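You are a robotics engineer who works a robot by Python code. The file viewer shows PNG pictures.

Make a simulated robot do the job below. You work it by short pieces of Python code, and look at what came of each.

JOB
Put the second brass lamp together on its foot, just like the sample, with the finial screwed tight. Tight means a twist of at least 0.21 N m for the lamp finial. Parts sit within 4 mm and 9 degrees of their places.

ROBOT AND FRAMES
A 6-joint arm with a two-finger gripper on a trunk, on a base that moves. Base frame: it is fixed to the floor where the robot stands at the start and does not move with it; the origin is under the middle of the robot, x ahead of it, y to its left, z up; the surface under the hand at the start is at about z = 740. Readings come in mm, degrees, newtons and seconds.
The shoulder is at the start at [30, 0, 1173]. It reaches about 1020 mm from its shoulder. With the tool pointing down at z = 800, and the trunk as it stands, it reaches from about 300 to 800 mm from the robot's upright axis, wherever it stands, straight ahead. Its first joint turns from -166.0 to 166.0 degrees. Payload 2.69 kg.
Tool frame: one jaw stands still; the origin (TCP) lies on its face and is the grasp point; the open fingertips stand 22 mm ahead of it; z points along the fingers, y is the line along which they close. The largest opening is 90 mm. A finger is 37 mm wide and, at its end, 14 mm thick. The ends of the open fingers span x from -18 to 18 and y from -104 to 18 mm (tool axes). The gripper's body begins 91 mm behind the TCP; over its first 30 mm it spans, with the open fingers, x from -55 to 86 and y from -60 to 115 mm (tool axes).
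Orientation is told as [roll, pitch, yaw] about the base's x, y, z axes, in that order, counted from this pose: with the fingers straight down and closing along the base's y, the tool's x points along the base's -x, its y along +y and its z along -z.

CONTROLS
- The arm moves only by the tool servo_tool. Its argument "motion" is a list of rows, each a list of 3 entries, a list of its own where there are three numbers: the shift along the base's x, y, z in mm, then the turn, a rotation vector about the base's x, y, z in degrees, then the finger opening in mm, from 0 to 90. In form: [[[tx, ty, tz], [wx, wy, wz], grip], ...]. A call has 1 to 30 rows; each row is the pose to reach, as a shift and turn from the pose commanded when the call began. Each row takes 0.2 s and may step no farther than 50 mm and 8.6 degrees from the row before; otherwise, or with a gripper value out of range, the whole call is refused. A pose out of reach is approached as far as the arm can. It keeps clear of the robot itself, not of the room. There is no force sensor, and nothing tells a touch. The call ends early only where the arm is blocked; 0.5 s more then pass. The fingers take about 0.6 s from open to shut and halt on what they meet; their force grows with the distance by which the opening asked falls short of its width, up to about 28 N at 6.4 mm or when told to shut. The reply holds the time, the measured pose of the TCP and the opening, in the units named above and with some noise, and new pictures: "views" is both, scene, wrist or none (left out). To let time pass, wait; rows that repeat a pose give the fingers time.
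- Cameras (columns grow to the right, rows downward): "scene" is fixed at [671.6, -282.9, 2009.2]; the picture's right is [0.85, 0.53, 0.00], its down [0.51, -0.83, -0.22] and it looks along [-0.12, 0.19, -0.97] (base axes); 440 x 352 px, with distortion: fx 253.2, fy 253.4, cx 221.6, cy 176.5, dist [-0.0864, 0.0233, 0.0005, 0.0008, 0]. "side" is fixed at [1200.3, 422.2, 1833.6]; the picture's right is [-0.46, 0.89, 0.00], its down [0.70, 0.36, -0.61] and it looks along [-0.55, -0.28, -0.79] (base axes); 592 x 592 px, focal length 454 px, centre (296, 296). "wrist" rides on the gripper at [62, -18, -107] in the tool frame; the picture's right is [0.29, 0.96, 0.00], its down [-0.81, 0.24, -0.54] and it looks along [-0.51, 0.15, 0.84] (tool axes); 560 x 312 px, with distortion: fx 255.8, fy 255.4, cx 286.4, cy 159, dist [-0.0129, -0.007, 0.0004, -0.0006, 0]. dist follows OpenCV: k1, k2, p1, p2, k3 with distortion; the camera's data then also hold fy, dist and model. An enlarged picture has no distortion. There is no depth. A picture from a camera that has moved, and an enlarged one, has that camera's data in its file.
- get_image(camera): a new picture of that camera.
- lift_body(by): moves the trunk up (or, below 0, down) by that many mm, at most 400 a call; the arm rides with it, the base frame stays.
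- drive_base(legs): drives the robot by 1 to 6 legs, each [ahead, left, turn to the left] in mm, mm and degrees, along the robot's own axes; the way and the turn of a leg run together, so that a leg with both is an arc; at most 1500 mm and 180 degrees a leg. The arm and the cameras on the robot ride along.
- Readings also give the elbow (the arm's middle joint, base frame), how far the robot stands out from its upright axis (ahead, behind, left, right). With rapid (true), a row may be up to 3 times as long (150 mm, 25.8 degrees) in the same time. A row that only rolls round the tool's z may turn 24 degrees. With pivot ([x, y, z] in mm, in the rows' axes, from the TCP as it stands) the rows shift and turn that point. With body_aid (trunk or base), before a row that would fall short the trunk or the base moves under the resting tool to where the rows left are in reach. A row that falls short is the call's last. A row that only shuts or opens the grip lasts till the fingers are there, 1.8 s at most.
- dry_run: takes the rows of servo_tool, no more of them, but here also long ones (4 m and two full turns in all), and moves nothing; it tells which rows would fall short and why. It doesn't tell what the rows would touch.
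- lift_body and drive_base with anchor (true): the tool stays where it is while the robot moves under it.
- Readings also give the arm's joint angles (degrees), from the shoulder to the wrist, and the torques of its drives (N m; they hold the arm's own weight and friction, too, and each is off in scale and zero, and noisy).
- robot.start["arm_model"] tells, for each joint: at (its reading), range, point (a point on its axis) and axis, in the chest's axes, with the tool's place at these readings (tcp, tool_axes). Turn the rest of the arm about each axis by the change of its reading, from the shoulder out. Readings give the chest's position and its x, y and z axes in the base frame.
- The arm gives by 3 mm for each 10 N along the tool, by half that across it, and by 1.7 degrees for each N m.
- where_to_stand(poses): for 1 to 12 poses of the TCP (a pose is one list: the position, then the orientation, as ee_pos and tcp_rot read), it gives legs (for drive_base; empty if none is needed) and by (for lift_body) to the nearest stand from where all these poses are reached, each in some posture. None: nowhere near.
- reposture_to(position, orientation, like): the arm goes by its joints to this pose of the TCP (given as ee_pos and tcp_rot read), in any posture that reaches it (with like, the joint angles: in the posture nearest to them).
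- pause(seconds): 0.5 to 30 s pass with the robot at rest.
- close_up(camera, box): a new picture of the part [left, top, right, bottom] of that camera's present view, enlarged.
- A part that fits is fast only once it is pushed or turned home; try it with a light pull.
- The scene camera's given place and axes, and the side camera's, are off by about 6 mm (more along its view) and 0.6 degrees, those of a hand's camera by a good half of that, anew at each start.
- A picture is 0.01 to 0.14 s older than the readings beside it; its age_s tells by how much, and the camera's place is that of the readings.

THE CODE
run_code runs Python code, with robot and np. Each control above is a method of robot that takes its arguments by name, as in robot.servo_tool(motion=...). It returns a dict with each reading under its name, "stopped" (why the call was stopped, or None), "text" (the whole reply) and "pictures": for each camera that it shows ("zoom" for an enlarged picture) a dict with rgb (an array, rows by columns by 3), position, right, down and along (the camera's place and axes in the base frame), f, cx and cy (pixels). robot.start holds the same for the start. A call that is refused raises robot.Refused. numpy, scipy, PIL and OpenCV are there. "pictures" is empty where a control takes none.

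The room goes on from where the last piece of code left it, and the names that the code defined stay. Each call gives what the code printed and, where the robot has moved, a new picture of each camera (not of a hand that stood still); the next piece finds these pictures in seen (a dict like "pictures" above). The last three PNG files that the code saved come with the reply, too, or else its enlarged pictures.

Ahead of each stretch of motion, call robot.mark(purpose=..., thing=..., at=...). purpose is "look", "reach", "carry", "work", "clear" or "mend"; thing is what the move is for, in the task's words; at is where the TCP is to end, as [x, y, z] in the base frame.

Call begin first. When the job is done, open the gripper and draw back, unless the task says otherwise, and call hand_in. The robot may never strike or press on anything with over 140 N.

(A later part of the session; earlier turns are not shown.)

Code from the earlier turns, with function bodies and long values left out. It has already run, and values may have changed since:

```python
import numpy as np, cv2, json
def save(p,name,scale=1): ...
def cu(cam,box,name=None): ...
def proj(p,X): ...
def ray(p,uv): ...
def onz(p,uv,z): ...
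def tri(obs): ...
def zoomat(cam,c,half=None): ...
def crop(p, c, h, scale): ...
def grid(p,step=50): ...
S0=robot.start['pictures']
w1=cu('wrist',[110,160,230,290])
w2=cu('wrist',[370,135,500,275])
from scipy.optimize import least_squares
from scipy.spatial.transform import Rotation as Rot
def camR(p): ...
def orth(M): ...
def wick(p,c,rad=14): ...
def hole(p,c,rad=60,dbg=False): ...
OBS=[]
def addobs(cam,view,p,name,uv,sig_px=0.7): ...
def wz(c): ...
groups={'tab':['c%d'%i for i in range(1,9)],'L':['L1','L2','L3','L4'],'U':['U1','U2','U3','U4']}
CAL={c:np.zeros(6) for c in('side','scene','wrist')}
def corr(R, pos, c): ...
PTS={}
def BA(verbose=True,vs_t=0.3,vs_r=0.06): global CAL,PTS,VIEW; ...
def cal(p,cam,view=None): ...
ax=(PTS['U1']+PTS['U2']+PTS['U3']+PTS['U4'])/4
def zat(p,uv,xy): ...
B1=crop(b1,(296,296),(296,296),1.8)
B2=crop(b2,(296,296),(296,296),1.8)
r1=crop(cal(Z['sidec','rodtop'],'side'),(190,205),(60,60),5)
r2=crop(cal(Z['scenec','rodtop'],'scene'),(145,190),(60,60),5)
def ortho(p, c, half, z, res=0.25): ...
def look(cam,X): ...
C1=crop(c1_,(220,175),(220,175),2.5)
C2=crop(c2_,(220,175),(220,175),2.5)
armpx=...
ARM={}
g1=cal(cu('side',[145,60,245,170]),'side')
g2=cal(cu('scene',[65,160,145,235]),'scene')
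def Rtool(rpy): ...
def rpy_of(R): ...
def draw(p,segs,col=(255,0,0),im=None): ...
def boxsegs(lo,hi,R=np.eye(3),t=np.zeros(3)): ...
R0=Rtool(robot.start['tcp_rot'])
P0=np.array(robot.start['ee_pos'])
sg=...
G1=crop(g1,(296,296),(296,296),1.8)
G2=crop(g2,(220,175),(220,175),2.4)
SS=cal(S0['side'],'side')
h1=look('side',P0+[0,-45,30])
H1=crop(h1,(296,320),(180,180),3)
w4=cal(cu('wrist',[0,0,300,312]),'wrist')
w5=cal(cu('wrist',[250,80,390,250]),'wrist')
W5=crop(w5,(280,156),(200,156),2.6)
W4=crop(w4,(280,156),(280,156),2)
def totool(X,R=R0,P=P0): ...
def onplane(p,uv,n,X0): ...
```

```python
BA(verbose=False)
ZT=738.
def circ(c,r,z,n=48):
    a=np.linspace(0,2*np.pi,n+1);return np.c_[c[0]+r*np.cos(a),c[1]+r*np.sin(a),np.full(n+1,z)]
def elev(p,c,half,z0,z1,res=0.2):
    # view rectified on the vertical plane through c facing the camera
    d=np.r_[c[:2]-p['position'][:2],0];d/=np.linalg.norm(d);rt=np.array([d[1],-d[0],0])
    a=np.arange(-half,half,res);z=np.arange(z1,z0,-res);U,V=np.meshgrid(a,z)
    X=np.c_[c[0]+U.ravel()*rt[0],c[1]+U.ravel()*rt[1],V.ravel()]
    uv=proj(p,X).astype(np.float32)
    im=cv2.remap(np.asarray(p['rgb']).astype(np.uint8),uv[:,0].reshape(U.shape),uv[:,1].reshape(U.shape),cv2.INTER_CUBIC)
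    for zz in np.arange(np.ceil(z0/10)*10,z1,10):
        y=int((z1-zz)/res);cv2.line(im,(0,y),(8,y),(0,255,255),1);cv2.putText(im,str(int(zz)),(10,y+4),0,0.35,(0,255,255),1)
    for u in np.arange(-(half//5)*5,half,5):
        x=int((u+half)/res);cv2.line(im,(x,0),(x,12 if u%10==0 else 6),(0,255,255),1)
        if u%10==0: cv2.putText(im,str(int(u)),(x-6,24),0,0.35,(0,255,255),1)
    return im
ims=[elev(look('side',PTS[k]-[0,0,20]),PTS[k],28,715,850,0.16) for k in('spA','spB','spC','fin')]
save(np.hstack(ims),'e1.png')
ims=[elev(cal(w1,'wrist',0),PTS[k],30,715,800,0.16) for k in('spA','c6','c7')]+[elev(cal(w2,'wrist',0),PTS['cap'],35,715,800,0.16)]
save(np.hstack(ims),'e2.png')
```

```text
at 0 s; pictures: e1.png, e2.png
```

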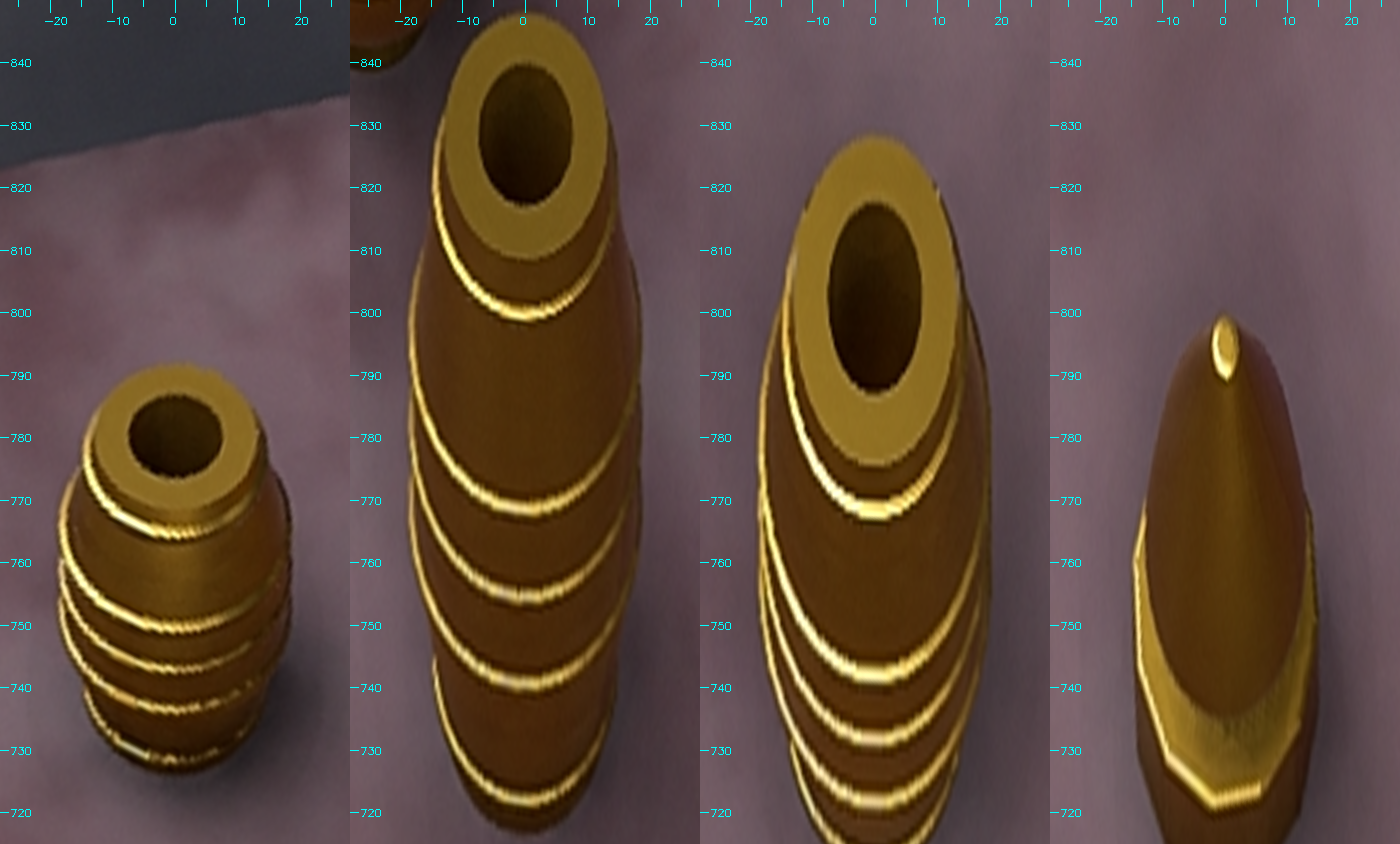

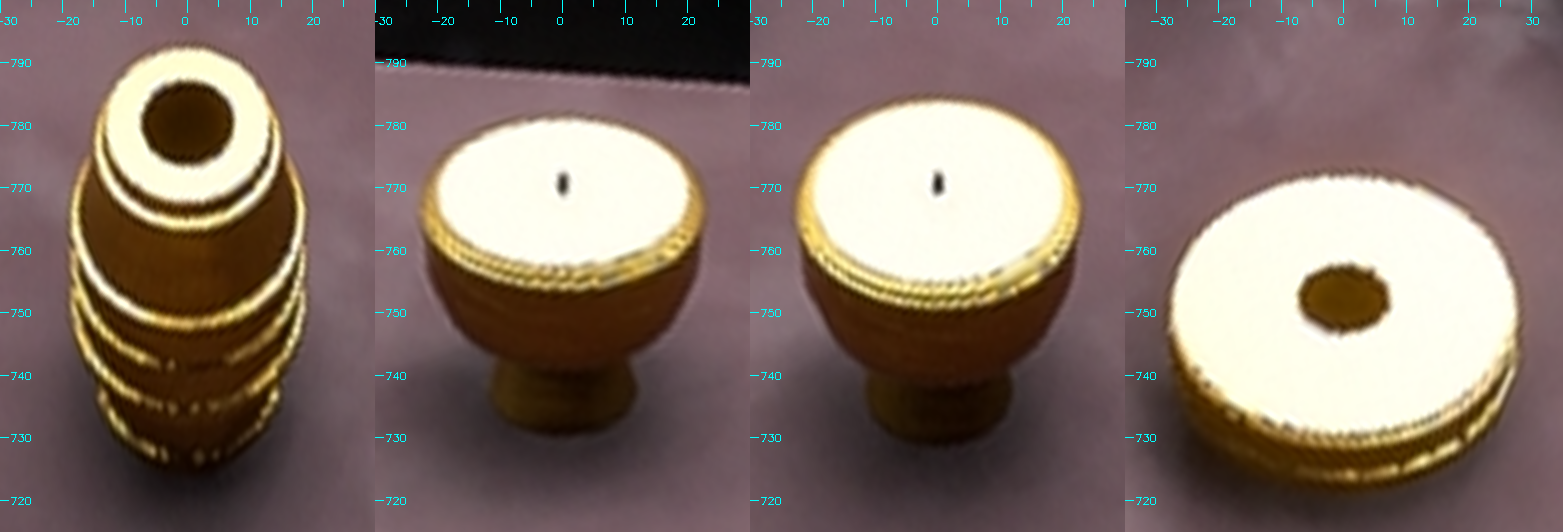

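```python
lib=r'''
from scipy.spatial.transform import Slerp
from scipy.interpolate import PchipInterpolator
AM=robot.start['arm_model']
JI=[0,1,3,4,5,6]
Jp=np.array(AM['point'])[JI];Ja=np.array(AM['axis'])[JI];Ja/=np.linalg.norm(Ja,axis=1)[:,None];Jq=np.array(AM['at'])[JI];Jr=np.array(AM['range'])[JI]
Tt=np.array(AM['tcp']);TR=orth(np.array(AM['tool_axes']).T)
def rv(v): return Rot.from_rotvec(v).as_matrix()
def fk(q,chest):
    R=np.eye(3);t=np.zeros(3);pts=[];axs=[]
    for i in range(6):
        pts.append(R@Jp[i]+t);axs.append(R@Ja[i])
        Ri=rv(Ja[i]*np.radians(q[i]-Jq[i]));t=t+R@(Jp[i]-Ri@Jp[i]);R=R@Ri
    cp,cR=chest
    return cR@(R@Tt+t)+cp,cR@R@TR,np.array(pts)@cR.T+cp,np.array(axs)@cR.T
def ik(P,R,q0,chest,it=40):
    q=np.array(q0,float)
    for _ in range(it):
        p,r,pts,axs=fk(q,chest)
        e=np.r_[P-p,200*Rot.from_matrix(R@r.T).as_rotvec()]
        if np.abs(e).max()<0.05: break
        J=np.vstack([np.cross(axs,p-pts).T,200*axs.T])
        dq=np.degrees(J.T@np.linalg.solve(J@J.T+4*np.eye(6),e));m=np.abs(dq).max()
        q+=dq*min(1,15/m)
    return q,np.linalg.norm(e)
def chest_of(r): return np.array(r['chest position']),orth(np.array(r['chest axes']).T)
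def qof(r): return np.array(r['joint angles'])[JI]
def Rg(psi,tilt):
    # tool leaning: fingers point toward azimuth psi, tilt from straight down, camera on the low side
    return rv([0,0,np.radians(psi)])@rv([0,-np.radians(tilt),0])@np.diag([-1.,1,-1])
def boxpts(lo,hi,s=7):
    g=[np.linspace(l,h,max(2,int(np.ceil((h-l)/s))+1)) for l,h in zip(lo,hi)]
    P=np.stack(np.meshgrid(*g,indexing='ij'),-1).reshape(-1,3)
    return P[((P==np.array(lo))|(P==np.array(hi))).any(1)]
def cylpts(r,z0,z1,s=8):
    return np.vstack([circ([0,0],r,z,int(2*np.pi*r/s)) for z in np.linspace(z0,z1,int(abs(z1-z0)/s)+2)])
GP={'fix':np.vstack([boxpts([-18.5,0,-36],[18.5,17,22],4),boxpts([-18.5,0,-91],[18.5,28,-36])]),
 'palm':np.vstack([boxpts([-28,-66,-150],[28,28,-91]),boxpts([-48,-35,-128],[-20,12,-88]),cylpts(46,-200,-125)]),
 'cam':boxpts([30,-48,-130],[86,12,-91]),
 'mount':np.vstack([boxpts([-55,80,-145],[45,116,-88]),boxpts([-16,30,-185],[16,105,-145])])}
HINGE=np.array([0,-35,-88.])
def movpts(g):
    a=np.radians((g-35)*31/55.)
    P=boxpts([-18.5,-35-20,-88],[18.5,-35,22],5)
    return (P-HINGE)@rv([a,0,0]).T+HINGE
SC={}
def addcyl(n,c,r,z0,z1): SC[n]=('c',np.array(c[:2],float),r,z0,z1)
def addbox(n,c,yaw,hx,hy,z0,z1): SC[n]=('b',np.array(c[:2],float),np.radians(yaw),hx,hy,z0,z1)
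def sdf(o,X):
    if o[0]=='c':
        q=np.c_[np.hypot(*(X[:,:2]-o[1]).T)-o[2],np.abs(X[:,2]-(o[3]+o[4])/2)-(o[4]-o[3])/2]
    else:
        d=X[:,:2]-o[1];c,s=np.cos(o[2]),np.sin(o[2])
        q=np.c_[np.abs(d[:,0]*c+d[:,1]*s)-o[3],np.abs(-d[:,0]*s+d[:,1]*c)-o[4],np.abs(X[:,2]-(o[5]+o[6])/2)-(o[6]-o[5])/2]
    return np.linalg.norm(np.maximum(q,0),axis=1)+np.minimum(q.max(1),0)
def clear(P,R,g,q=None,chest=None,skip=(),held=None):
    parts={k:v@R.T+P for k,v in GP.items()};parts['mov']=movpts(g)@R.T+P
    rad={k:0 for k in parts}
    if held is not None: parts['held']=held@R.T+P;rad['held']=0
    if q is not None:
        _,_,pts,axs=fk(q,chest);w=pts[4]
        parts['wrist']=w+np.linspace(-40,40,7)[:,None]*axs[4];rad['wrist']=56
        parts['fore']=pts[2]+np.linspace(0,1,20)[:,None]*(w-pts[2]);rad['fore']=58
    out={}
    for n,o in SC.items():
        if any(n==s or n.startswith(s+'.') for s in skip): continue
        for k,X in parts.items():
            if n!='table' and np.hypot(*(X[:,:2].mean(0)-o[1]))>450: continue
            out[n,k]=sdf(o,X).min()-rad[k]
    return out
def worst(d,n=5): return [(a,b,round(float(v),1)) for (a,b),v in sorted(d.items(),key=lambda x:x[1])[:n]]
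def path(way,vmax=42,wmax=8,rad=40,ease=True):
    """way: list of (P,R,g); first is the present commanded pose. Corners are rounded; returns rows of absolute poses."""
    Ps=np.array([w[0] for w in way],float);Rs=Rot.from_matrix(np.array([w[1] for w in way]));gs=np.array([w[2] for w in way],float)
    L=np.array([max(np.linalg.norm(Ps[i+1]-Ps[i]),np.degrees((Rs[i+1]*Rs[i].inv()).magnitude())*vmax/wmax,1e-3) for i in range(len(way)-1)])
    S=np.r_[0,np.cumsum(L)];sl=Slerp(S,Rs)
    def at(s):
        s=float(np.clip(s,0,S[-1]));return np.array([np.interp(s,S,Ps[:,k]) for k in range(3)]),sl(s),np.interp(s,S,gs)
    def sm(s):
        for i in range(1,len(way)-1):
            r=min(rad,0.5*L[i-1],0.5*L[i])
            if abs(s-S[i])<r:
                u=(s-S[i]+r)/(2*r);a=at(S[i]-r);b=at(S[i]);c=at(S[i]+r)
                P=(1-u)**2*a[0]+2*u*(1-u)*b[0]+u*u*c[0]
                v=(1-u)**2*(a[1]*b[1].inv()).as_rotvec()+u*u*(c[1]*b[1].inv()).as_rotvec()
                return P,(Rot.from_rotvec(v)*b[1]).as_matrix(),at(s)[2]
        a=at(s);return a[0],a[1].as_matrix(),a[2]
    n=1
    while True:
        k=np.arange(n);w=np.minimum(1,np.minimum((k+1)/3.,(n-k)/3.5)) if ease else np.ones(n)
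        if w.sum()*vmax>=S[-1] or (w.max()/w.sum()*S[-1]<=vmax*w.max()): break
        n+=1
    ss=np.cumsum(w)/w.sum()*S[-1]
    return [sm(s) for s in ss]
def check(rows,skip=(),held=None,q0=None,chest=None,show=True,start=None):
    q=qof(ST) if q0 is None else q0;chest=chest_of(ST) if chest is None else chest
    Q=[q];D={};emax=0
    for P,R,g in rows:
        q,e=ik(P,R,q,chest);Q.append(q);emax=max(emax,e)
        for k,v in clear(P,R,g,q,chest,skip,held).items(): D[k]=min(D.get(k,1e9),v)
    Q=np.array(Q);lim=min((Q-Jr[:,0]).min(),(Jr[:,1]-Q).min())
    if show: print(len(rows),'rows; ikerr %.1f lim %.0f maxdq %.0f min|q6| %.0f'%(emax,lim,np.abs(np.diff(Q,axis=0)).max(),np.abs(Q[:,4]).min()),'end q',q.round(0),worst(D))
    return Q,D,emax
def rel(rows):
    return [[[float(x) for x in P-CMD[0]],[float(x) for x in np.degrees(Rot.from_matrix(R@CMD[1].T).as_rotvec())],float(np.clip(g,0,90))] for P,R,g in rows]
def meas(r=None):
    r=ST if r is None else r
    return np.array(r['ee_pos']),Rtool(r['tcp_rot'])
def report():
    P,R=meas()
    print('t',ST['time_s'],'pos',P,'err',(P-CMD[0]).round(1),np.degrees(Rot.from_matrix(R@CMD[1].T).as_rotvec()).round(2),'grip',ST['gripper_width'],'q',qof(ST),'tau',ST['joint torques'],'stopped',ST['stopped'])
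LOG=[]
def run(rows,quiet=False):
    global CMD,ST
    i=0
    while i<len(rows):
        n=min(30,len(rows)-i)
        if 30<len(rows)-i<36: n=(len(rows)-i)//2
        while np.degrees(Rot.from_matrix(np.array([r[1]@CMD[1].T for r in rows[i:i+n]])).magnitude()).max()>175: n-=1
        ch=rows[i:i+n];ST=robot.servo_tool(motion=rel(ch));CMD=(np.array(ch[-1][0]),np.array(ch[-1][1]),ch[-1][2]);i+=n
        LOG.append((CMD,{k:v for k,v in ST.items() if k!='pictures'}))
        if ST['stopped']:
            print('STOPPED',ST['text']);return False
    if not quiet: report()
    return True
def dry(rows):
    print(robot.dry_run(motion=rel(rows[:30]))['text'])
'''
open('lib.py','w').write(lib);exec(lib)
ST=robot.start;CMD=(P0.copy(),Rg(0,0),90.)
ROD=PTS['rodtop'].copy()
addbox('table',(680,-70),-20.7,345,620,600,ZT)
addbox('rod',ROD,-20,5,5,782,1078.5);addcyl('foot',ROD,72,ZT,750);addcyl('foot.dome',ROD,55,ZT,775);addcyl('foot.col',ROD,21,ZT,783)
for k in groups['tab']: addcyl(k,PTS[k],23,ZT,772)
for k in('spA','spB','spC'): addcyl(k,PTS[k],18.5,ZT,PTS[k][2])
addcyl('cap',PTS['cap'],28,ZT,753);addcyl('fin',PTS['fin'],15,ZT,796)
for k in('hub1','hub2'): addcyl(k,PTS[k],42,ZT,775)
for k in groups['L']+groups['U']: addcyl('sample.'+k,PTS[k],24,PTS[k][2]-50,PTS[k][2]+2)
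addcyl('sample.col',ax,42,ZT,1125);addcyl('sample.foot',ax,72,ZT,780)
for nm,rr,z in(('l',128,870),('u',83,998)):
    addbox('sample.x'+nm,ax,0,rr,6,z-5,z+30);addbox('sample.y'+nm,ax,90,rr,6,z-5,z+30)
def addarm(k,top,pin):
    d=pin[:2]-top[:2];yaw=np.degrees(np.arctan2(d[1],d[0]))
    addbox(k+'.blk',top,yaw,7.3,7.3,top[2]-26,top[2]);addbox(k+'.tube',(top+pin)/2,yaw,np.hypot(*d)/2,3.5,top[2]-32,top[2]-9)
    addcyl(k+'.disc',pin,11,pin[2]-13,pin[2]-9);addcyl(k+'.pin',pin,4,pin[2]-13,pin[2])
for k,v in ARM.items(): addarm(k,v['top'],v['pin'])
for k in 'ls':
    c=(ARM[k+'1']['top']+ARM[k+'4']['top'])/2;addbox('rack'+k,c,-20.4,116,14,ZT,764.3)
e=[onz(SS,uv,764) for uv in((298,434),(336,477))];print(e);addbox('bar',(e[0]+e[1])/2,np.degrees(np.arctan2(*(e[1]-e[0])[1::-1])),85,14,ZT,765)
print(fk(qof(ST),chest_of(ST))[0])
def spacer_grasp(c,zmid,psi,tilt,gap=1.5,zc=3):
    R=Rg(psi,tilt);return np.r_[c[:2],zmid]-R@np.array([0,-(18.3+gap),zc]),R
for psi in(-40,-20,0,45,60,80,100):
    P,R=spacer_grasp(PTS['spC'],770.5,psi,38)
    q,e=ik(P,R,[-10,60,60,np.sign(psi-13)*-80,40,0],chest_of(ST))
    print(psi,q.round(0),round(e,1),worst(clear(P,R,55,q,chest_of(ST),skip=['spC'])))
```

```text
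[array([826.14, 236.03, 764.  ]), array([876.17, 358.31, 764.  ])]
[ 257.34 -396.02 1001.37]
-40 [-25.  78.  61. -60.  40. 113.] 0.0 [('l3.blk', 'cam', 1.5), ('table', 'fix', 6.1), ('table', 'mov', 7.8), ('l4.tube', 'mov', 9.4), ('l3.tube', 'cam', 10.5)]
-20 [-23.  73.  74. -83.  25. 119.] 0.0 [('l3.blk', 'cam', 6.1), ('table', 'fix', 6.1), ('table', 'mov', 7.8), ('l3.tube', 'cam', 10.6), ('l4.blk', 'fix', 11.7)]
0 [-19.  70.  82.  54. -15. -37.] 0.0 [('l3.pin', 'cam', 2.9), ('rackl', 'fix', 4.9), ('l4.blk', 'fix', 5.7), ('table', 'fix', 6.1), ('l3.disc', 'cam', 6.7)]
45 [  -9.   70.   82.  101.   22. -132.] 0.0 [('spB', 'cam', -5.3), ('table', 'fix', 6.1), ('rackl', 'fix', 7.8), ('table', 'mov', 7.8), ('l4.tube', 'fix', 8.7)]
60 [  -6.   72.   76.   78.   31. -124.] 0.0 [('spB', 'cam', -6.1), ('rackl', 'fix', 3.0), ('table', 'fix', 6.1), ('table', 'mov', 7.8), ('l4.tube', 'fix', 9.4)]
80 [  -3.   77.   63.   57.   46. -120.] 0.0 [('table', 'fix', 6.1), ('table', 'mov', 7.8), ('rackl', 'fix', 10.1), ('spB', 'mount', 12.2), ('l4.disc', 'fix', 12.8)]
100 [  -3.   86.   43.   43.   64. -121.] 0.0 [('spB', 'mount', -13.9), ('table', 'fix', 6.1), ('table', 'mov', 7.8), ('l4.tube', 'fix', 12.3), ('bar', 'mov', 15.0)]
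at 0 s; pictures: none, as the robot has not moved
```

```python
for a,b in [((385,705),(665,548)),((467,730),(706,492))]:
    X,r=tri([(G1,a),(G2,b)]);print(totool(X),r)
def spacer_grasp(c,zmid,psi,tilt,gap=1.5,zc=6,xc=-3):
    R=Rg(psi,tilt);return np.r_[c[:2],zmid]-R@np.array([xc,-(18.3+gap),zc]),R
Pg,Rgr=spacer_grasp(PTS['spC'],770.5,-28,34)
print(Pg,worst(clear(Pg,Rgr,55,skip=['spC'])))
Ppre=Pg-85*Rgr[:,2]+Rgr[:,1]*5
rows=path([CMD,(np.array([285,-270,1000.]),Rg(-4,4),85),(np.array([560,110,930.]),Rg(-24,28),60),(Ppre,Rgr,58)],rad=120)
Q,D,e=check(rows);dry(rows)
ST_=dict(ST)
check(path([(Ppre,Rgr,58),(Pg,Rgr,58)]),q0=Q[-1],skip=['spC']);
```

```text
[-40.31 -15.11 -90.27] [0.25 0.25]
[-36.76   8.16 -85.35] [2.23 2.23]
[749.62 202.1  773.8 ] [('table', 'fix', 7.2), ('table', 'mov', 9.0), ('l3.blk', 'cam', 11.0), ('l4.disc', 'mov', 12.1), ('rackl', 'fix', 14.3)]
22 rows; ikerr 0.1 lim 5 maxdq 58 min|q6| 3 end q [-27.  63.  80. -63.  31. 109.] [('l4.blk', 'fix', 25.6), ('l4.pin', 'mov', 28.6), ('l4.tube', 'fix', 34.9), ('rod', 'palm', 34.9), ('l4.disc', 'mov', 35.7)]
every row is in reach
5 rows; ikerr 0.0 lim 44 maxdq 4 min|q6| 29 end q [-24.  74.  69. -63.  29. 106.] [('table', 'fix', 7.2), ('l4.disc', 'mov', 7.8), ('l4.pin', 'mov', 8.7), ('table', 'mov', 9.5), ('l3.blk', 'cam', 11.0)]
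at 0 s; pictures: scene, wrist, side
```

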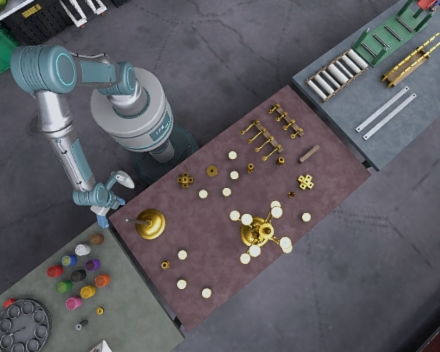

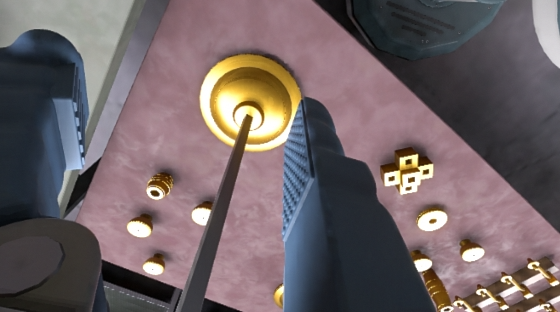

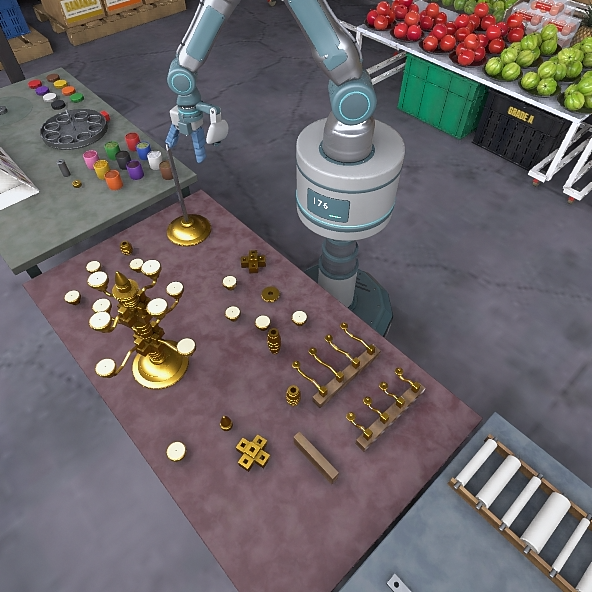

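```python
Phi=Ppre+[0,0,160]
rows=path([CMD,(np.array([285,-270,1000.]),Rg(-6,1),85),(np.array([540,90,1004.]),Rg(-25,14),66),(Phi,Rgr,58)],rad=120)
Q,D,e=check(rows);print(Q[::3].round(0))
if np.abs(Q[:,4]).min()>15:
    robot.mark(purpose='reach',thing='medium spacer',at=[float(x) for x in Pg])
    run(rows)
```

```text
22 rows; ikerr 0.0 lim 9 maxdq 11 min|q6| 20 end q [-27.  48.  84. -48.  38.  91.] [('rod', 'palm', 34.4), ('rod', 'mov', 54.0), ('rod', 'fix', 73.3), ('rod', 'cam', 109.3), ('rod', 'mount', 114.4)]
[[ 60.  25. 120.   0.  35. -60.]
 [ 53.  20. 129.   1.  30. -50.]
 [ 37.  16. 137.   3.  24. -30.]
 [ 18.  16. 137.  -0.  21.  -3.]
 [  0.  20. 130. -11.  21.  29.]
 [-13.  27. 118. -22.  25.  56.]
 [-22.  36. 102. -37.  30.  79.]
 [-27.  46.  86. -47.  37.  90.]]
t 5.7 pos [ 707.7  229.4 1005.1] err [-2.3  0.6  0.8] [0.12 0.05 0.16] grip 57.6 q [-27.5  46.4  85.1 -48.3  37.9  91.8] tau [0.21, -28.76, 0.87, -9.5, -0.78, -0.23, 0.18] stopped None
at 6 s; pictures: scene, wrist, side
```

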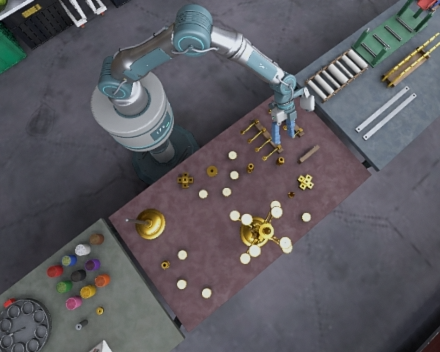

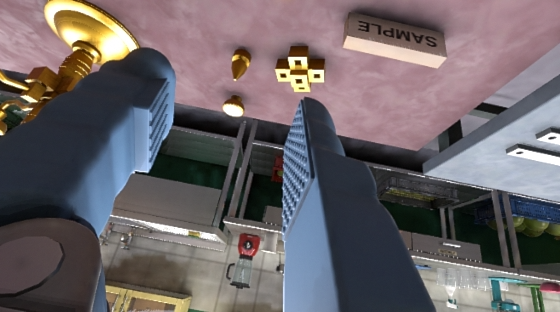

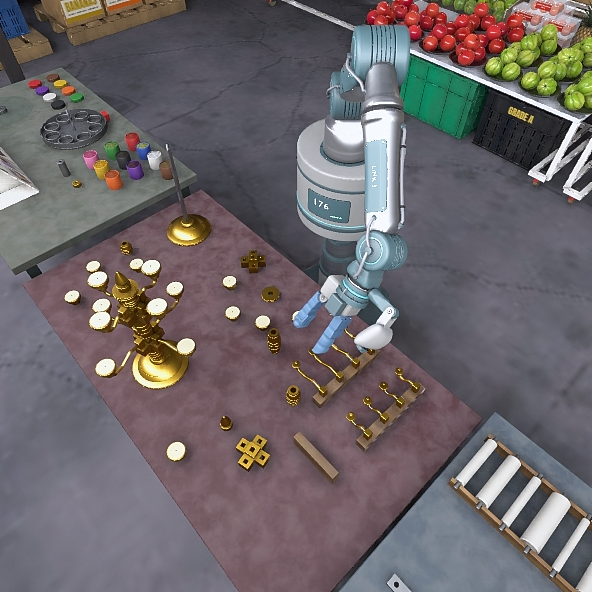

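```python
for i in range(4):
    r=robot.get_image(camera='wrist');p=r['pictures']['wrist']
    print(r.get('ee_pos'),r.get('tcp_rot'),r.get('time_s'),p['position'],p['along'])
print(r['text'])
print({k:v for k,v in ST.items() if k not in('pictures','text')})
v1=cu('wrist',[210,35,335,125]);V1=crop(cal(v1,'wrist'),(280,156),(280,156),2)
def cross(p,pts,im=None,col=(0,255,0)):
    im=np.ascontiguousarray(np.asarray(p['rgb']).astype(np.uint8)).copy() if im is None else im
    for X in pts:
        if np.dot(X-p['position'],p['along'])<=0: continue
        u,v=proj(p,X)[0]
        if not(0<=u<im.shape[1] and 0<=v<im.shape[0]): continue
        for d in((1,0),(0,1),(-1,0),(0,-1)):
            cv2.line(im,(int((u+3*d[0])*16),int((v+3*d[1])*16)),(int((u+9*d[0])*16),int((v+9*d[1])*16)),col,1,cv2.LINE_AA,4)
    return im
save(grid(cross(V1,PTS.values())),'v1.png')
P1,R1=meas()
h2=look('side',P1-45*R1[:,2]-20*R1[:,1]);H2=crop(h2,(296,296),(270,270),2)
sg=boxsegs([-18,0,0],[18,14,22],R1,P1)
save(grid(draw(H2,sg)),'h2.png')
v2=cal(cu('wrist',[0,30,330,312]),'wrist');V2=crop(v2,(280,156),(280,156),2);save(grid(draw(V2,sg)),'v2.png')
```

```text
None None None [ 601.7  264.6 1059.5] [ 0.87 -0.28 -0.41]
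None None None [ 601.7  264.6 1059.5] [ 0.87 -0.28 -0.41]
None None None [ 601.7  264.6 1059.5] [ 0.87 -0.28 -0.41]
None None None [ 601.7  264.6 1059.5] [ 0.87 -0.28 -0.41]
taken
{'stopped': None, 'time_s': 5.7, 'ee_pos': [707.7, 229.4, 1005.1], 'tcp_rot': [0.1, -33.9, -27.9], 'gripper_width': 57.6, 'joint angles': [-27.5, 46.4, 0.0, 85.1, -48.3, 37.9, 91.8], 'joint torques': [0.21, -28.76, 0.87, -9.5, -0.78, -0.23, 0.18], 'elbow': [314.3, 147.3, 1424.9], "joints allow a turn about the tool's z of": [80.0, -260.0], 'trunk travel left (down, up)': [-242.0, 298.0], 'robot x, y, heading': [-1.1, -0.4, 0.2], 'stands out': [763.0, 270.0, 379.0, 270.0], 'chest position': [5.1, 1.3, 1172.0], 'chest axes': [[1.0, 0.0, -0.0034], [0.0, 1.0, -0.0014], [0.0034, 0.0014, 1.0]]}
at 6 s; pictures: v1.png, h2.png, v2.png
```

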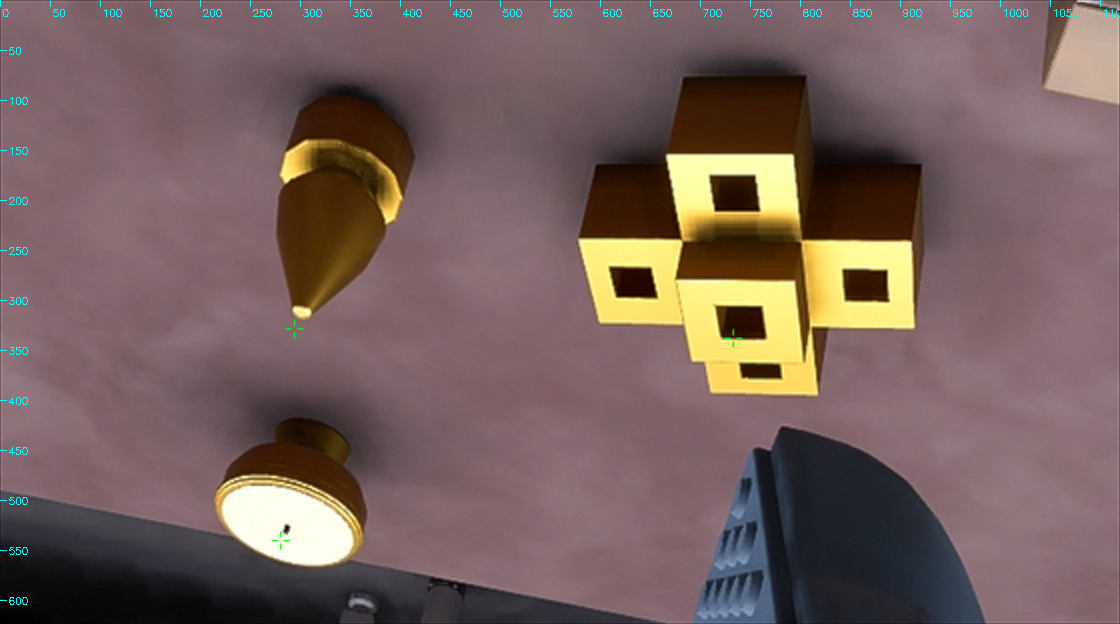

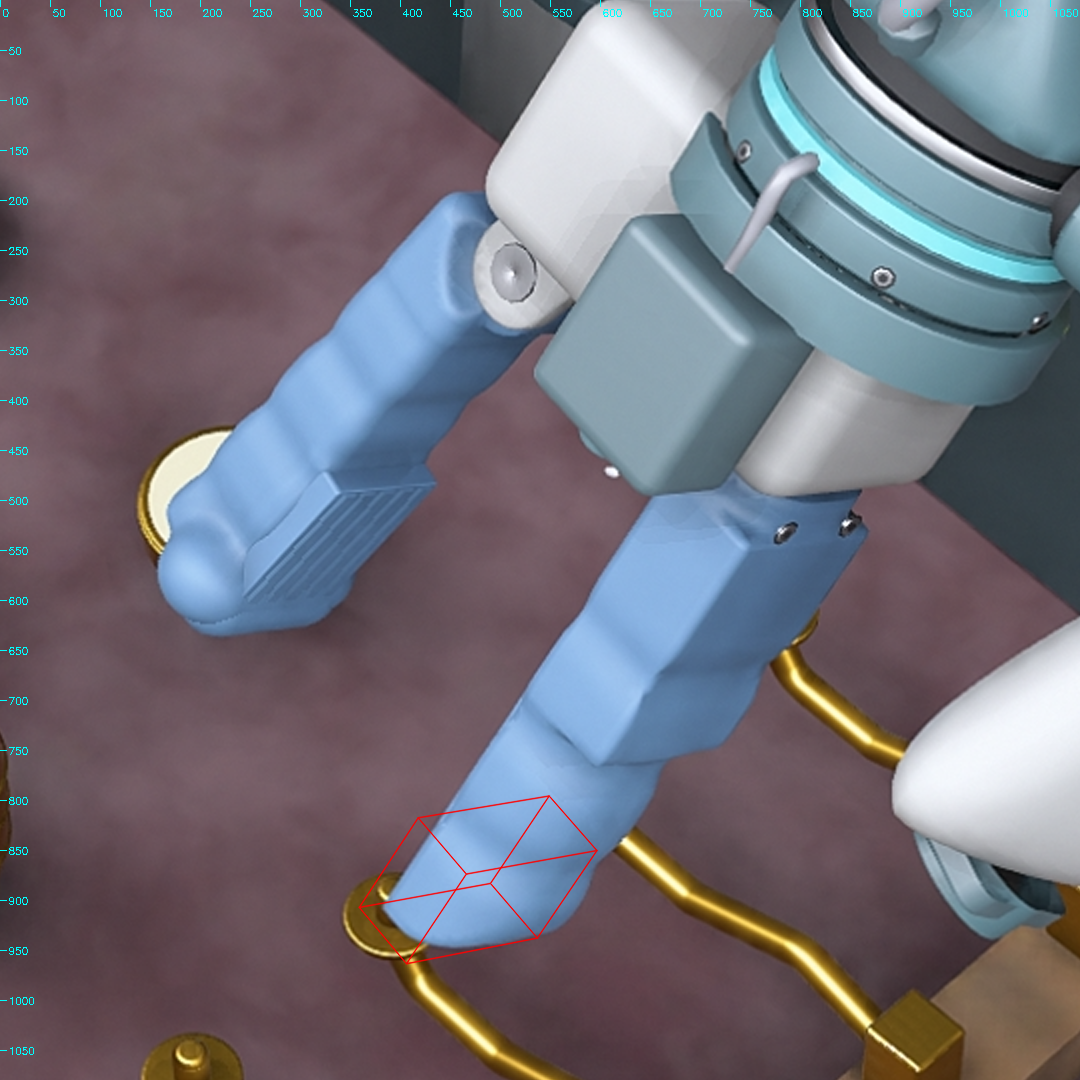

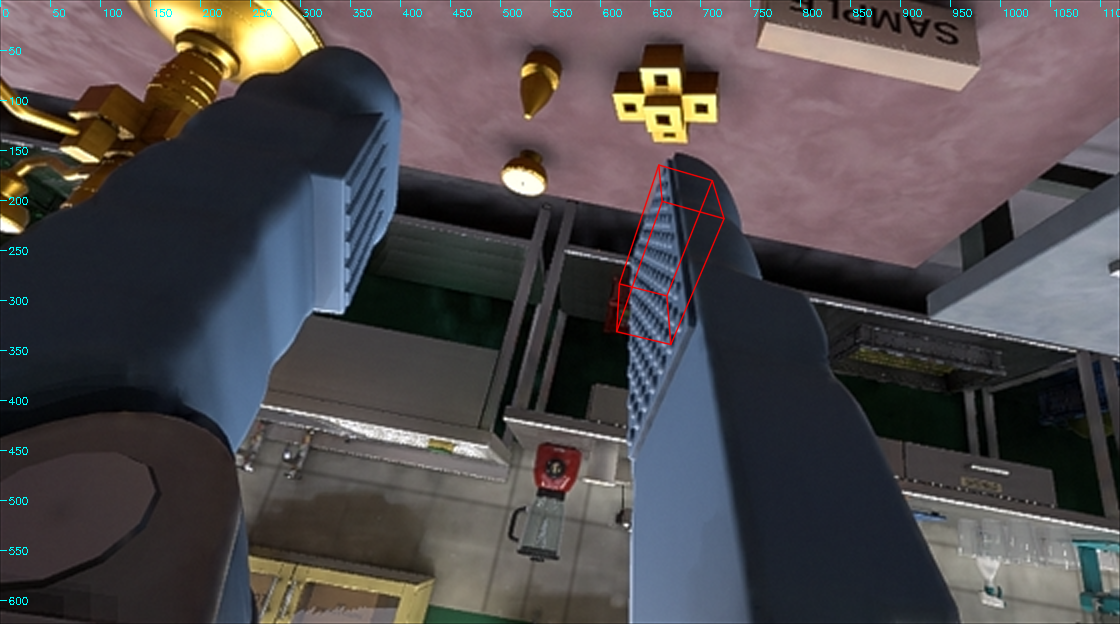

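```python
lib2=r'''
POSE={}
def raw(q,cam,calused):
    return q
def camtool(p,view):
    P,R=POSE[view];return R.T@orth(camR(p)),(np.array(p['position'])-P)@R
def addo(cam,view,p,name,uv,sig_px=1.0):
    # the direction in the camera's own frame does not depend on any calibration of its pose
    d=np.linalg.solve(camR(p),ray(p,uv))
    OB.append(dict(cam=cam,view=view,name=name,xy=d[:2]/d[2],sig=sig_px/p['f']))
NOM={c:(orth(camR(S0[c])),np.array(S0[c]['position'],float)) for c in('side','scene')}
def BA(verbose=1,vs_t=0.35,vs_r=0.07):
    global VIEW
    key=lambda o:(o['cam'],o['view'] if (o['cam']=='wrist')!=o['name'].startswith('T_') else None)
    names=sorted({o['name'] for o in OB})
    names=[n for n in names if len({key(o) for o in OB if o['name']==n})>=2 or any(n in g for g in groups.values())]
    obs=[o for o in OB if o['name'] in names]
    views=sorted({o['view'] for o in obs if o['view'] in POSE})
    cams=['side','scene','wrist'];nv=18+6*len(views)
    ci=np.array([cams.index(o['cam']) for o in obs]);ni=np.array([names.index(o['name']) for o in obs])
    vi=np.array([views.index(o['view']) if o['view'] in POSE else 0 for o in obs]);isw=ci==2;ist=np.array([o['name'].startswith('T_') for o in obs])
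    xy=np.array([o['xy'] for o in obs]);sg=np.array([o['sig'] for o in obs])
    VP=np.array([POSE[v][0] for v in views]);VR=np.array([POSE[v][1] for v in views])
    def geo(x):
        C=x[:18].reshape(3,6);V=x[18:nv].reshape(-1,6)
        Rv=(Rot.from_rotvec(V[:,:3]).as_matrix()@VR)[vi];Pv=(VP+V[:,3:])[vi]
        cc=[corr(*NOM[c],C[i]) for i,c in enumerate(cams)]
        R=np.array([c[0] for c in cc])[ci];P=np.array([c[1] for c in cc])[ci]
        P=np.where(isw[:,None],Pv+np.einsum('nij,nj->ni',Rv,P),P);R=np.where(isw[:,None,None],Rv@R,R)
        P=np.where(ist[:,None],np.einsum('nji,nj->ni',Rv,P-Pv),P);R=np.where(ist[:,None,None],Rv.transpose(0,2,1)@R,R)
        return C,V,R,P
    x0=np.r_[np.concatenate([CAL[c] for c in cams]),np.concatenate([VIEW.get(v,np.zeros(6)) for v in views])]
    _,_,R,P=geo(x0);X0=[]
    for i,n in enumerate(names):
        if n in PTS: X0.append(PTS[n]);continue
        A=np.zeros((3,3));b=np.zeros(3)
        for j in np.where(ni==i)[0]:
            d=R[j]@np.r_[xy[j],1];d/=np.linalg.norm(d);M=np.eye(3)-np.outer(d,d);A+=M;b+=M@P[j]
        X0.append(np.linalg.solve(A,b))
    x0=np.r_[x0,np.ravel(X0)]
    gi=[[names.index(n) for n in g if n in names] for g in groups.values()]
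    def f(x,split=False):
        C,V,R,P=geo(x);X=x[nv:].reshape(-1,3)
        Y=np.einsum('nji,nj->ni',R,X[ni]-P);r=(Y[:,:2]/Y[:,2:]-xy)/sg[:,None]
        if split: return r,Y[:,2]
        pr=[C[0,:3]/np.radians(0.5),C[0,3:]/np.array([5,5,9]),C[1,:3]/np.radians(0.5),C[1,3:]/np.array([5,5,9]),C[2,:3]/np.radians(0.3),C[2,3:]/2.5]
        pr+=[(V[:,:3]/np.radians(vs_r)).ravel(),(V[:,3:]/vs_t).ravel()]
        for g in gi:
            if len(g)>1: pr.append((X[g,2]-X[g,2].mean())/0.1)
        return np.concatenate([r.ravel()]+pr)
    s=least_squares(f,x0,x_scale='jac',loss='soft_l1',f_scale=2.5,max_nfev=25)
    for i,c in enumerate(cams): CAL[c]=s.x[6*i:6*i+6]
    VIEW={v:s.x[18+6*i:24+6*i] for i,v in enumerate(views)}
    sd=np.sqrt(np.diag(np.linalg.inv(s.jac.T@s.jac)))
    for i,n in enumerate(names): PTS[n]=s.x[nv+3*i:nv+3*i+3];PSD[n]=sd[nv+3*i:nv+3*i+3]
    if verbose:
        for i,c in enumerate(cams): print(c,np.degrees(CAL[c][:3]).round(2),CAL[c][3:].round(1),'sd',np.degrees(sd[6*i:6*i+3]).round(2),sd[6*i+3:6*i+6].round(1))
        r,dep=f(s.x,True);print('rms',np.sqrt((r**2).mean()).round(2))
        for o,rr,d in zip(obs,r,dep):
            if np.hypot(*rr)>2.8: print('  big',o['cam'],o['view'],o['name'],(rr*o['sig']*d).round(2),'mm')
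        for v in views[-6:]: print('view',v,np.degrees(VIEW[v][:3]).round(2),VIEW[v][3:].round(2))
        if verbose>1:
            for n in names: print(n,PTS[n].round(1),PSD[n].round(1))
def vpose(v):
    P,R=POSE[v];d=VIEW.get(v,np.zeros(6));return P+d[3:],rv(d[:3])@R
def cal(p,cam,view=None):
    R,pos=corr(*NOM[cam],CAL[cam])
    if cam=='wrist':
        P,Rt=vpose(view) if view is not None else meas()
        R,pos=Rt@R,P+Rt@pos
    q=dict(p);q['position']=pos;q['right'],q['down'],q['along']=R.T
    return q
def newview():
    v=max(POSE)+1;POSE[v]=meas();return v
def show(*ks):
    for k in ks: print(k,PTS[k].round(1),PSD[k].round(1))
'''
open('lib2.py','w').write(lib2);exec(lib2)
PSD={};VIEW={}
POSE[0]=(P0,R0);POSE[1]=meas()
ca=camtool(S0['wrist'],0);cb=camtool(v1,1);print(ca[1],cb[1],np.degrees(Rot.from_matrix(ca[0]@cb[0].T).as_rotvec()))
NOM['wrist']=(orth(ca[0]+cb[0]),(ca[1]+cb[1])/2)
OB=[dict(cam=o['cam'],view=0 if o['cam']=='wrist' else None,name=o['name'],xy=o['xy'],sig=o['sig']) for o in OBS]
OB=[o for o in OB if o['name']!='rodtop']
addo('side',None,r1,'rodtop',(245,110),6);addo('scene',None,r2,'rodtop',(158,288),6)
addo('wrist',1,V1,'c5',wick(V1,(286,528)),1.2);addo('wrist',1,V1,'hub2',hole(V1,(740,322),40),1.2);addo('wrist',1,V1,'fin',(302,312),1.5)
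for n,a,b in [('T_led',(588,367),(611,471)),('T_s1',(792,300),(785,533)),('T_s2',(856,243),(848,524)),('T_r1',(655,32),(883,276))]:
    addo('side',0,H1,n,a,1.5);addo('side',1,H2,n,b,1.2)
addo('scene',0,G2,'T_led',(705,492),2)
h3=look('scene',P1-45*R1[:,2]-20*R1[:,1]);H3=crop(h3,(220,175),(220,175),2.4);save(grid(H3),'h3.png')
BA(2)
```

```text
[  60.19  -18.71 -106.43] [  61.08  -18.31 -106.62] [ 0.01 -0.14 -0.01]
side [ 0.16 -0.12  0.21] [ 3.5 -1.1  7.3] sd [0.09 0.09 0.1 ] [2.2 2.2 2.6]
scene [-0.06  0.15  0.4 ] [ 5.   4.9 -7.9] sd [0.09 0.14 0.12] [3.2 2.4 1.9]
wrist [-0.16 -0.11 -0.  ] [-1.   1.5  2. ] sd [0.15 0.11 0.11] [2.1 2.2 1.6]
rms 0.15
view 0 [ 0.    0.02 -0.  ] [-0.01 -0.   -0.11]
view 1 [-0.02 -0.02 -0.  ] [-0.01  0.    0.11]
L1 [ 686.1 -189.4  930.2] [1.4 2.  2.3]
L2 [815.3 -61.9 930.2] [1.4 2.  2.3]
L3 [ 942.8 -191.   930.2] [1.3 2.  2.3]
L4 [ 813.6 -318.6  930.3] [1.3 2.  2.3]
T_led [-41.    7.3 -87.3] [1.7 2.3 2.2]
T_r1 [ -23.6   19.7 -138.7] [2.1 2.5 2.3]
T_s1 [ -7.8  22.8 -84.6] [2.1 2.5 2.4]
T_s2 [ 11.2  22.  -84.1] [2.1 2.5 2.4]
U1 [ 731.1 -189.8 1056.7] [1.3 2.  2.3]
U2 [ 814.9 -107.1 1056.7] [1.3 2.  2.3]
U3 [ 897.6 -190.8 1056.7] [1.2 2.  2.3]
U4 [ 813.8 -273.5 1056.7] [1.2 2.  2.3]
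c1 [ 498.4 -165.5  770.5] [1.6 2.2 2.5]
c2 [593.4 -95.  770.5] [1.5 2.1 2.5]
c3 [582.2  -1.4 770.5] [1.6 2.2 2.5]
c4 [520.4  84.3 770.5] [1.7 2.3 2.5]
c5 [994.7   0.6 770.5] [1.6 2.  2.5]
c6 [ 759.3 -552.2  770.5] [1.4 2.1 2.5]
c7 [ 639.4 -579.9  770.5] [1.5 2.1 2.5]
c8 [ 569.7 -465.1  770.5] [1.5 2.1 2.5]
cap [472.2 -38.8 752.2] [1.6 2.2 2.5]
fin [881.   64.1 793.9] [1.6 2.  2.5]
hub1 [ 382.5 -151.5  774.4] [1.6 2.2 2.5]
hub2 [912.5 159.1 773.7] [1.8 2.  2.5]
rodtop [ 348.9 -427.5 1078.3] [1.6 2.2 2.3]
spA [ 525.4 -547.3  780.4] [1.5 2.1 2.5]
spB [633.7  64.5 828.1] [1.6 2.2 2.5]
spC [746.7 181.5 802.2] [1.7 2.2 2.6]
at 6 s; pictures: h3.png
```

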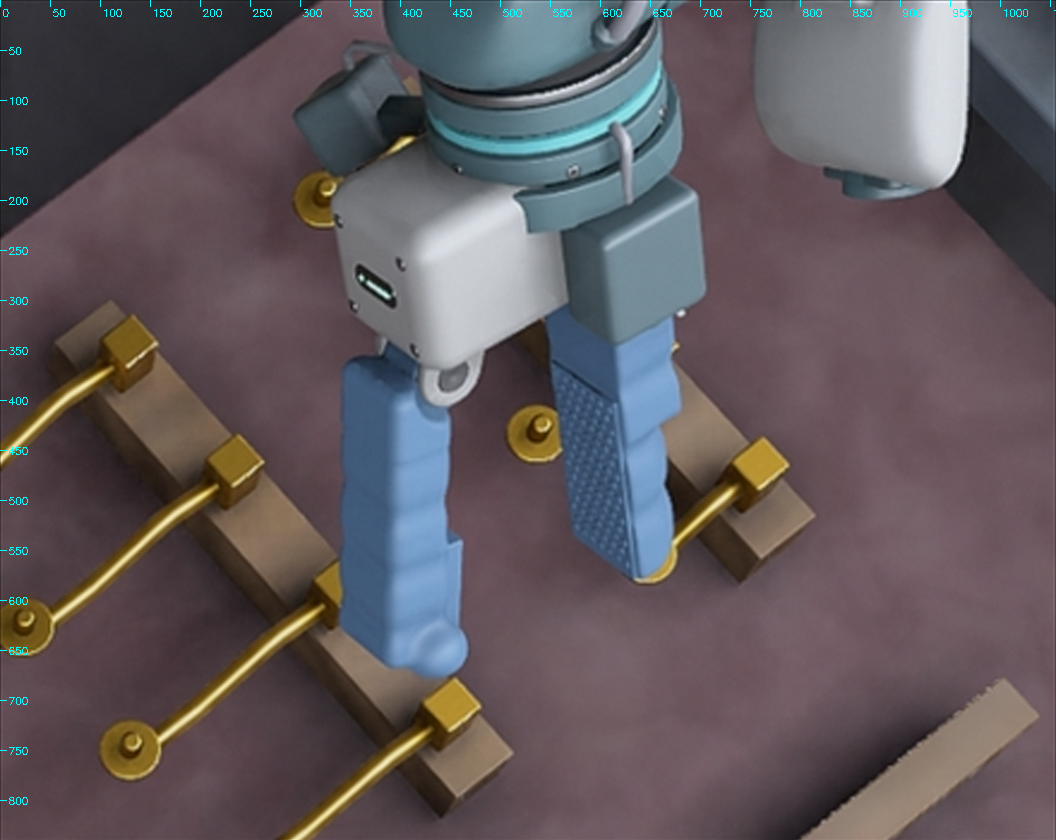

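```python
for n,uv in [('T_led',(681,313)),('T_r1',(663,114))]: 
    print(n,proj(cal(H3,'scene'),POSE[1][0]+POSE[1][1]@PTS[n]),uv)
addo('scene',1,H3,'T_led',(681,313),1.5);addo('scene',1,H3,'T_r1',(663,114),1.5)
MNT=[ca,cb]
def meas_ee(): return np.array(ST['ee_pos']),Rtool(ST['tcp_rot'])
def pose_from_cam(p):
    R=orth(camR(p))@NOM['wrist'][0].T
    return np.array(p['position'])-R@NOM['wrist'][1],R
def meas(r=None):
    return pose_from_cam(robot.get_image(camera='wrist')['pictures']['wrist'])
def report():
    p=robot.get_image(camera='wrist')['pictures']['wrist'];P,R=pose_from_cam(p);Pe,Re=meas_ee()
    MNT.append((Re.T@orth(camR(p)),(np.array(p['position'])-Pe)@Re))
    print('t',ST['time_s'],'pos',P,'err',(P-CMD[0]).round(1),np.degrees(Rot.from_matrix(R@CMD[1].T).as_rotvec()).round(2),'ee-cam',(Pe-P).round(1),'grip',ST['gripper_width'],'q',qof(ST),'tau',ST['joint torques'],'stopped',ST['stopped'])
POSE[0]=pose_from_cam(S0['wrist']);POSE[1]=pose_from_cam(v1)
print(POSE[0][0],POSE[1][0],pose_from_cam(seen['wrist'])[0])
ST=robot.lift_body(by=-160);CMD=(CMD[0]+[0,0,-160],CMD[1],CMD[2])
print(ST['text']);report()
```

```text
T_led [[677.71 314.44]] (681, 313)
T_r1 [[659.42 112.21]] (663, 114)
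[ 259.28 -399.2   999.48] [ 707.36  229.81 1004.79] [ 707.36  229.81 1004.79]
time_s: 8.2
ee_pos: [708.1, 230.0, 845.7]
tcp_rot: [0.0, -33.9, -27.9]
gripper_width: 57.6
joint angles: [-27.5, 46.5, 0.0, 85.0, -48.3, 38.0, 91.8]
joint torques: [0.66, -28.89, 0.74, -9.58, -0.88, -0.15, 0.22]
elbow: [313.8, 149.4, 1263.5]
trunk travel left (down, up): [-82.0, 458.0]
robot x, y, heading: [-1.1, -0.4, 0.2]
stands out: [763.0, 270.0, 379.0, 270.0]
chest position: [3.4, 2.0, 1014.0]
chest axes: [[1.0, 0.0, -0.0035], [0.0, 1.0, -0.0015], [0.0035, 0.0015, 1.0]]
t 8.2 pos [705.93 229.83 845.42] err [-4.1  1.   1.2] [0.11 0.06 0.03] ee-cam [2.2 0.2 0.3] grip 57.6 q [-27.5  46.5  85.  -48.3  38.   91.8] tau [0.66, -28.89, 0.74, -9.58, -0.88, -0.15, 0.22] stopped None
at 8 s; pictures: scene, wrist, side
```

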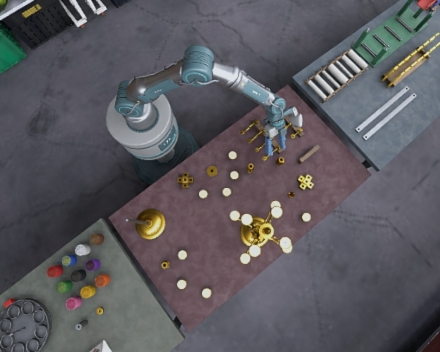

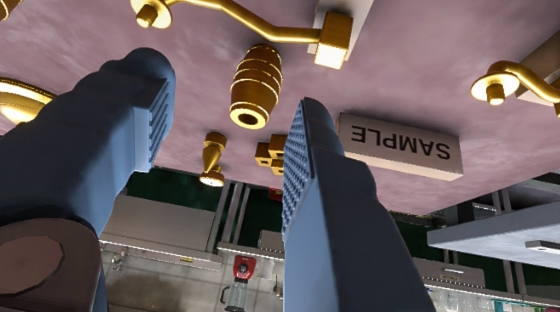

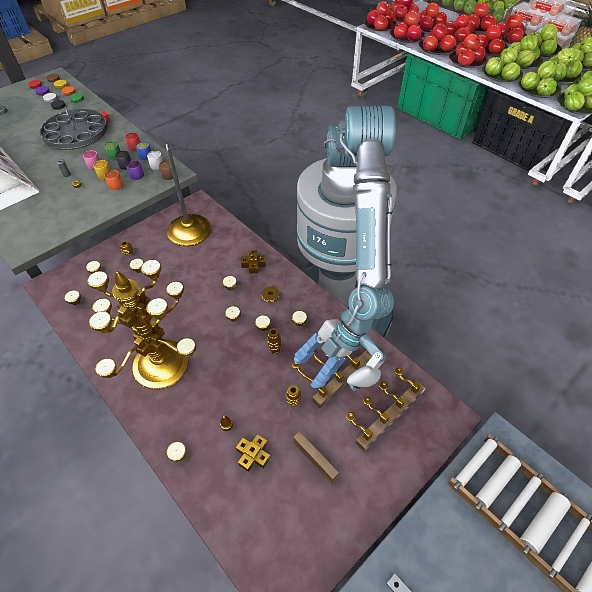

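```python
for k,v in armpx.items():
    pa,pb=(B1,C1) if k[0]=='l' else (B2,C2)
    for nm,(a,b) in zip(('top','pin','disc'),v):
        addo('side',None,pa,k+nm,a,2);addo('scene',None,pb,k+nm,b,2)
BA(0)
def look(cam,X,view=None):
    base=cal(S0[cam],cam,view)
    return cal(zoomat(cam,proj(base,X)[0]),cam,view)
def tile(cam,X,mm=20,view=None,px=300):
    p=look(cam,X,view);d=np.dot(X-p['position'],p['along']);h=max(4,int(round(mm*p['f']/d)))
    return crop(p,proj(p,X)[0],(h,h),px/(2*h)+1e-9)
TL={}
def sheet(items,name='t.png',view=None,px=300,cols=4):
    ims=[]
    for i,it in enumerate(items):
        cam,n=it[:2];mm=it[2] if len(it)>2 else 15
        if isinstance(n,str):
            X=PTS[n]
            if n.startswith('T_'): P,R=vpose(view);X=P+R@X
        else: X=np.array(n,float)
        q=tile(cam,X,mm,view,px);TL[i]=(cam,view,q,n,X)
        im=grid(cross(q,[X]));cv2.putText(im,'%d %s %s'%(i,cam,n if isinstance(n,str) else ''),(30,px-8),0,0.45,(255,255,255),1);ims.append(im[:px,:px])
    while len(ims)%cols: ims.append(np.zeros_like(ims[0]))
    save(np.vstack([np.hstack(ims[i:i+cols]) for i in range(0,len(ims),cols)]),name)
def click(i,uv,sig_mm=0.15):
    cam,view,q,n,X=TL[i];d=np.dot(X-q['position'],q['along'])
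    addo(cam,view if (cam=='wrist' or n.startswith('T_')) else None,q,n,uv,sig_mm/d*q['f'])
v=newview()
sheet([('wrist','spC'),('wrist','l4top'),('wrist','l4pin'),('wrist','s4pin'),('wrist','fin'),('wrist','c5'),('side','T_led',8),('side','T_s1',8),('side','T_s2',8),('side','T_r1',8),('scene','T_led',8),('scene','T_r1',8)],view=v)
```

```text
at 8 s; pictures: t.png
```

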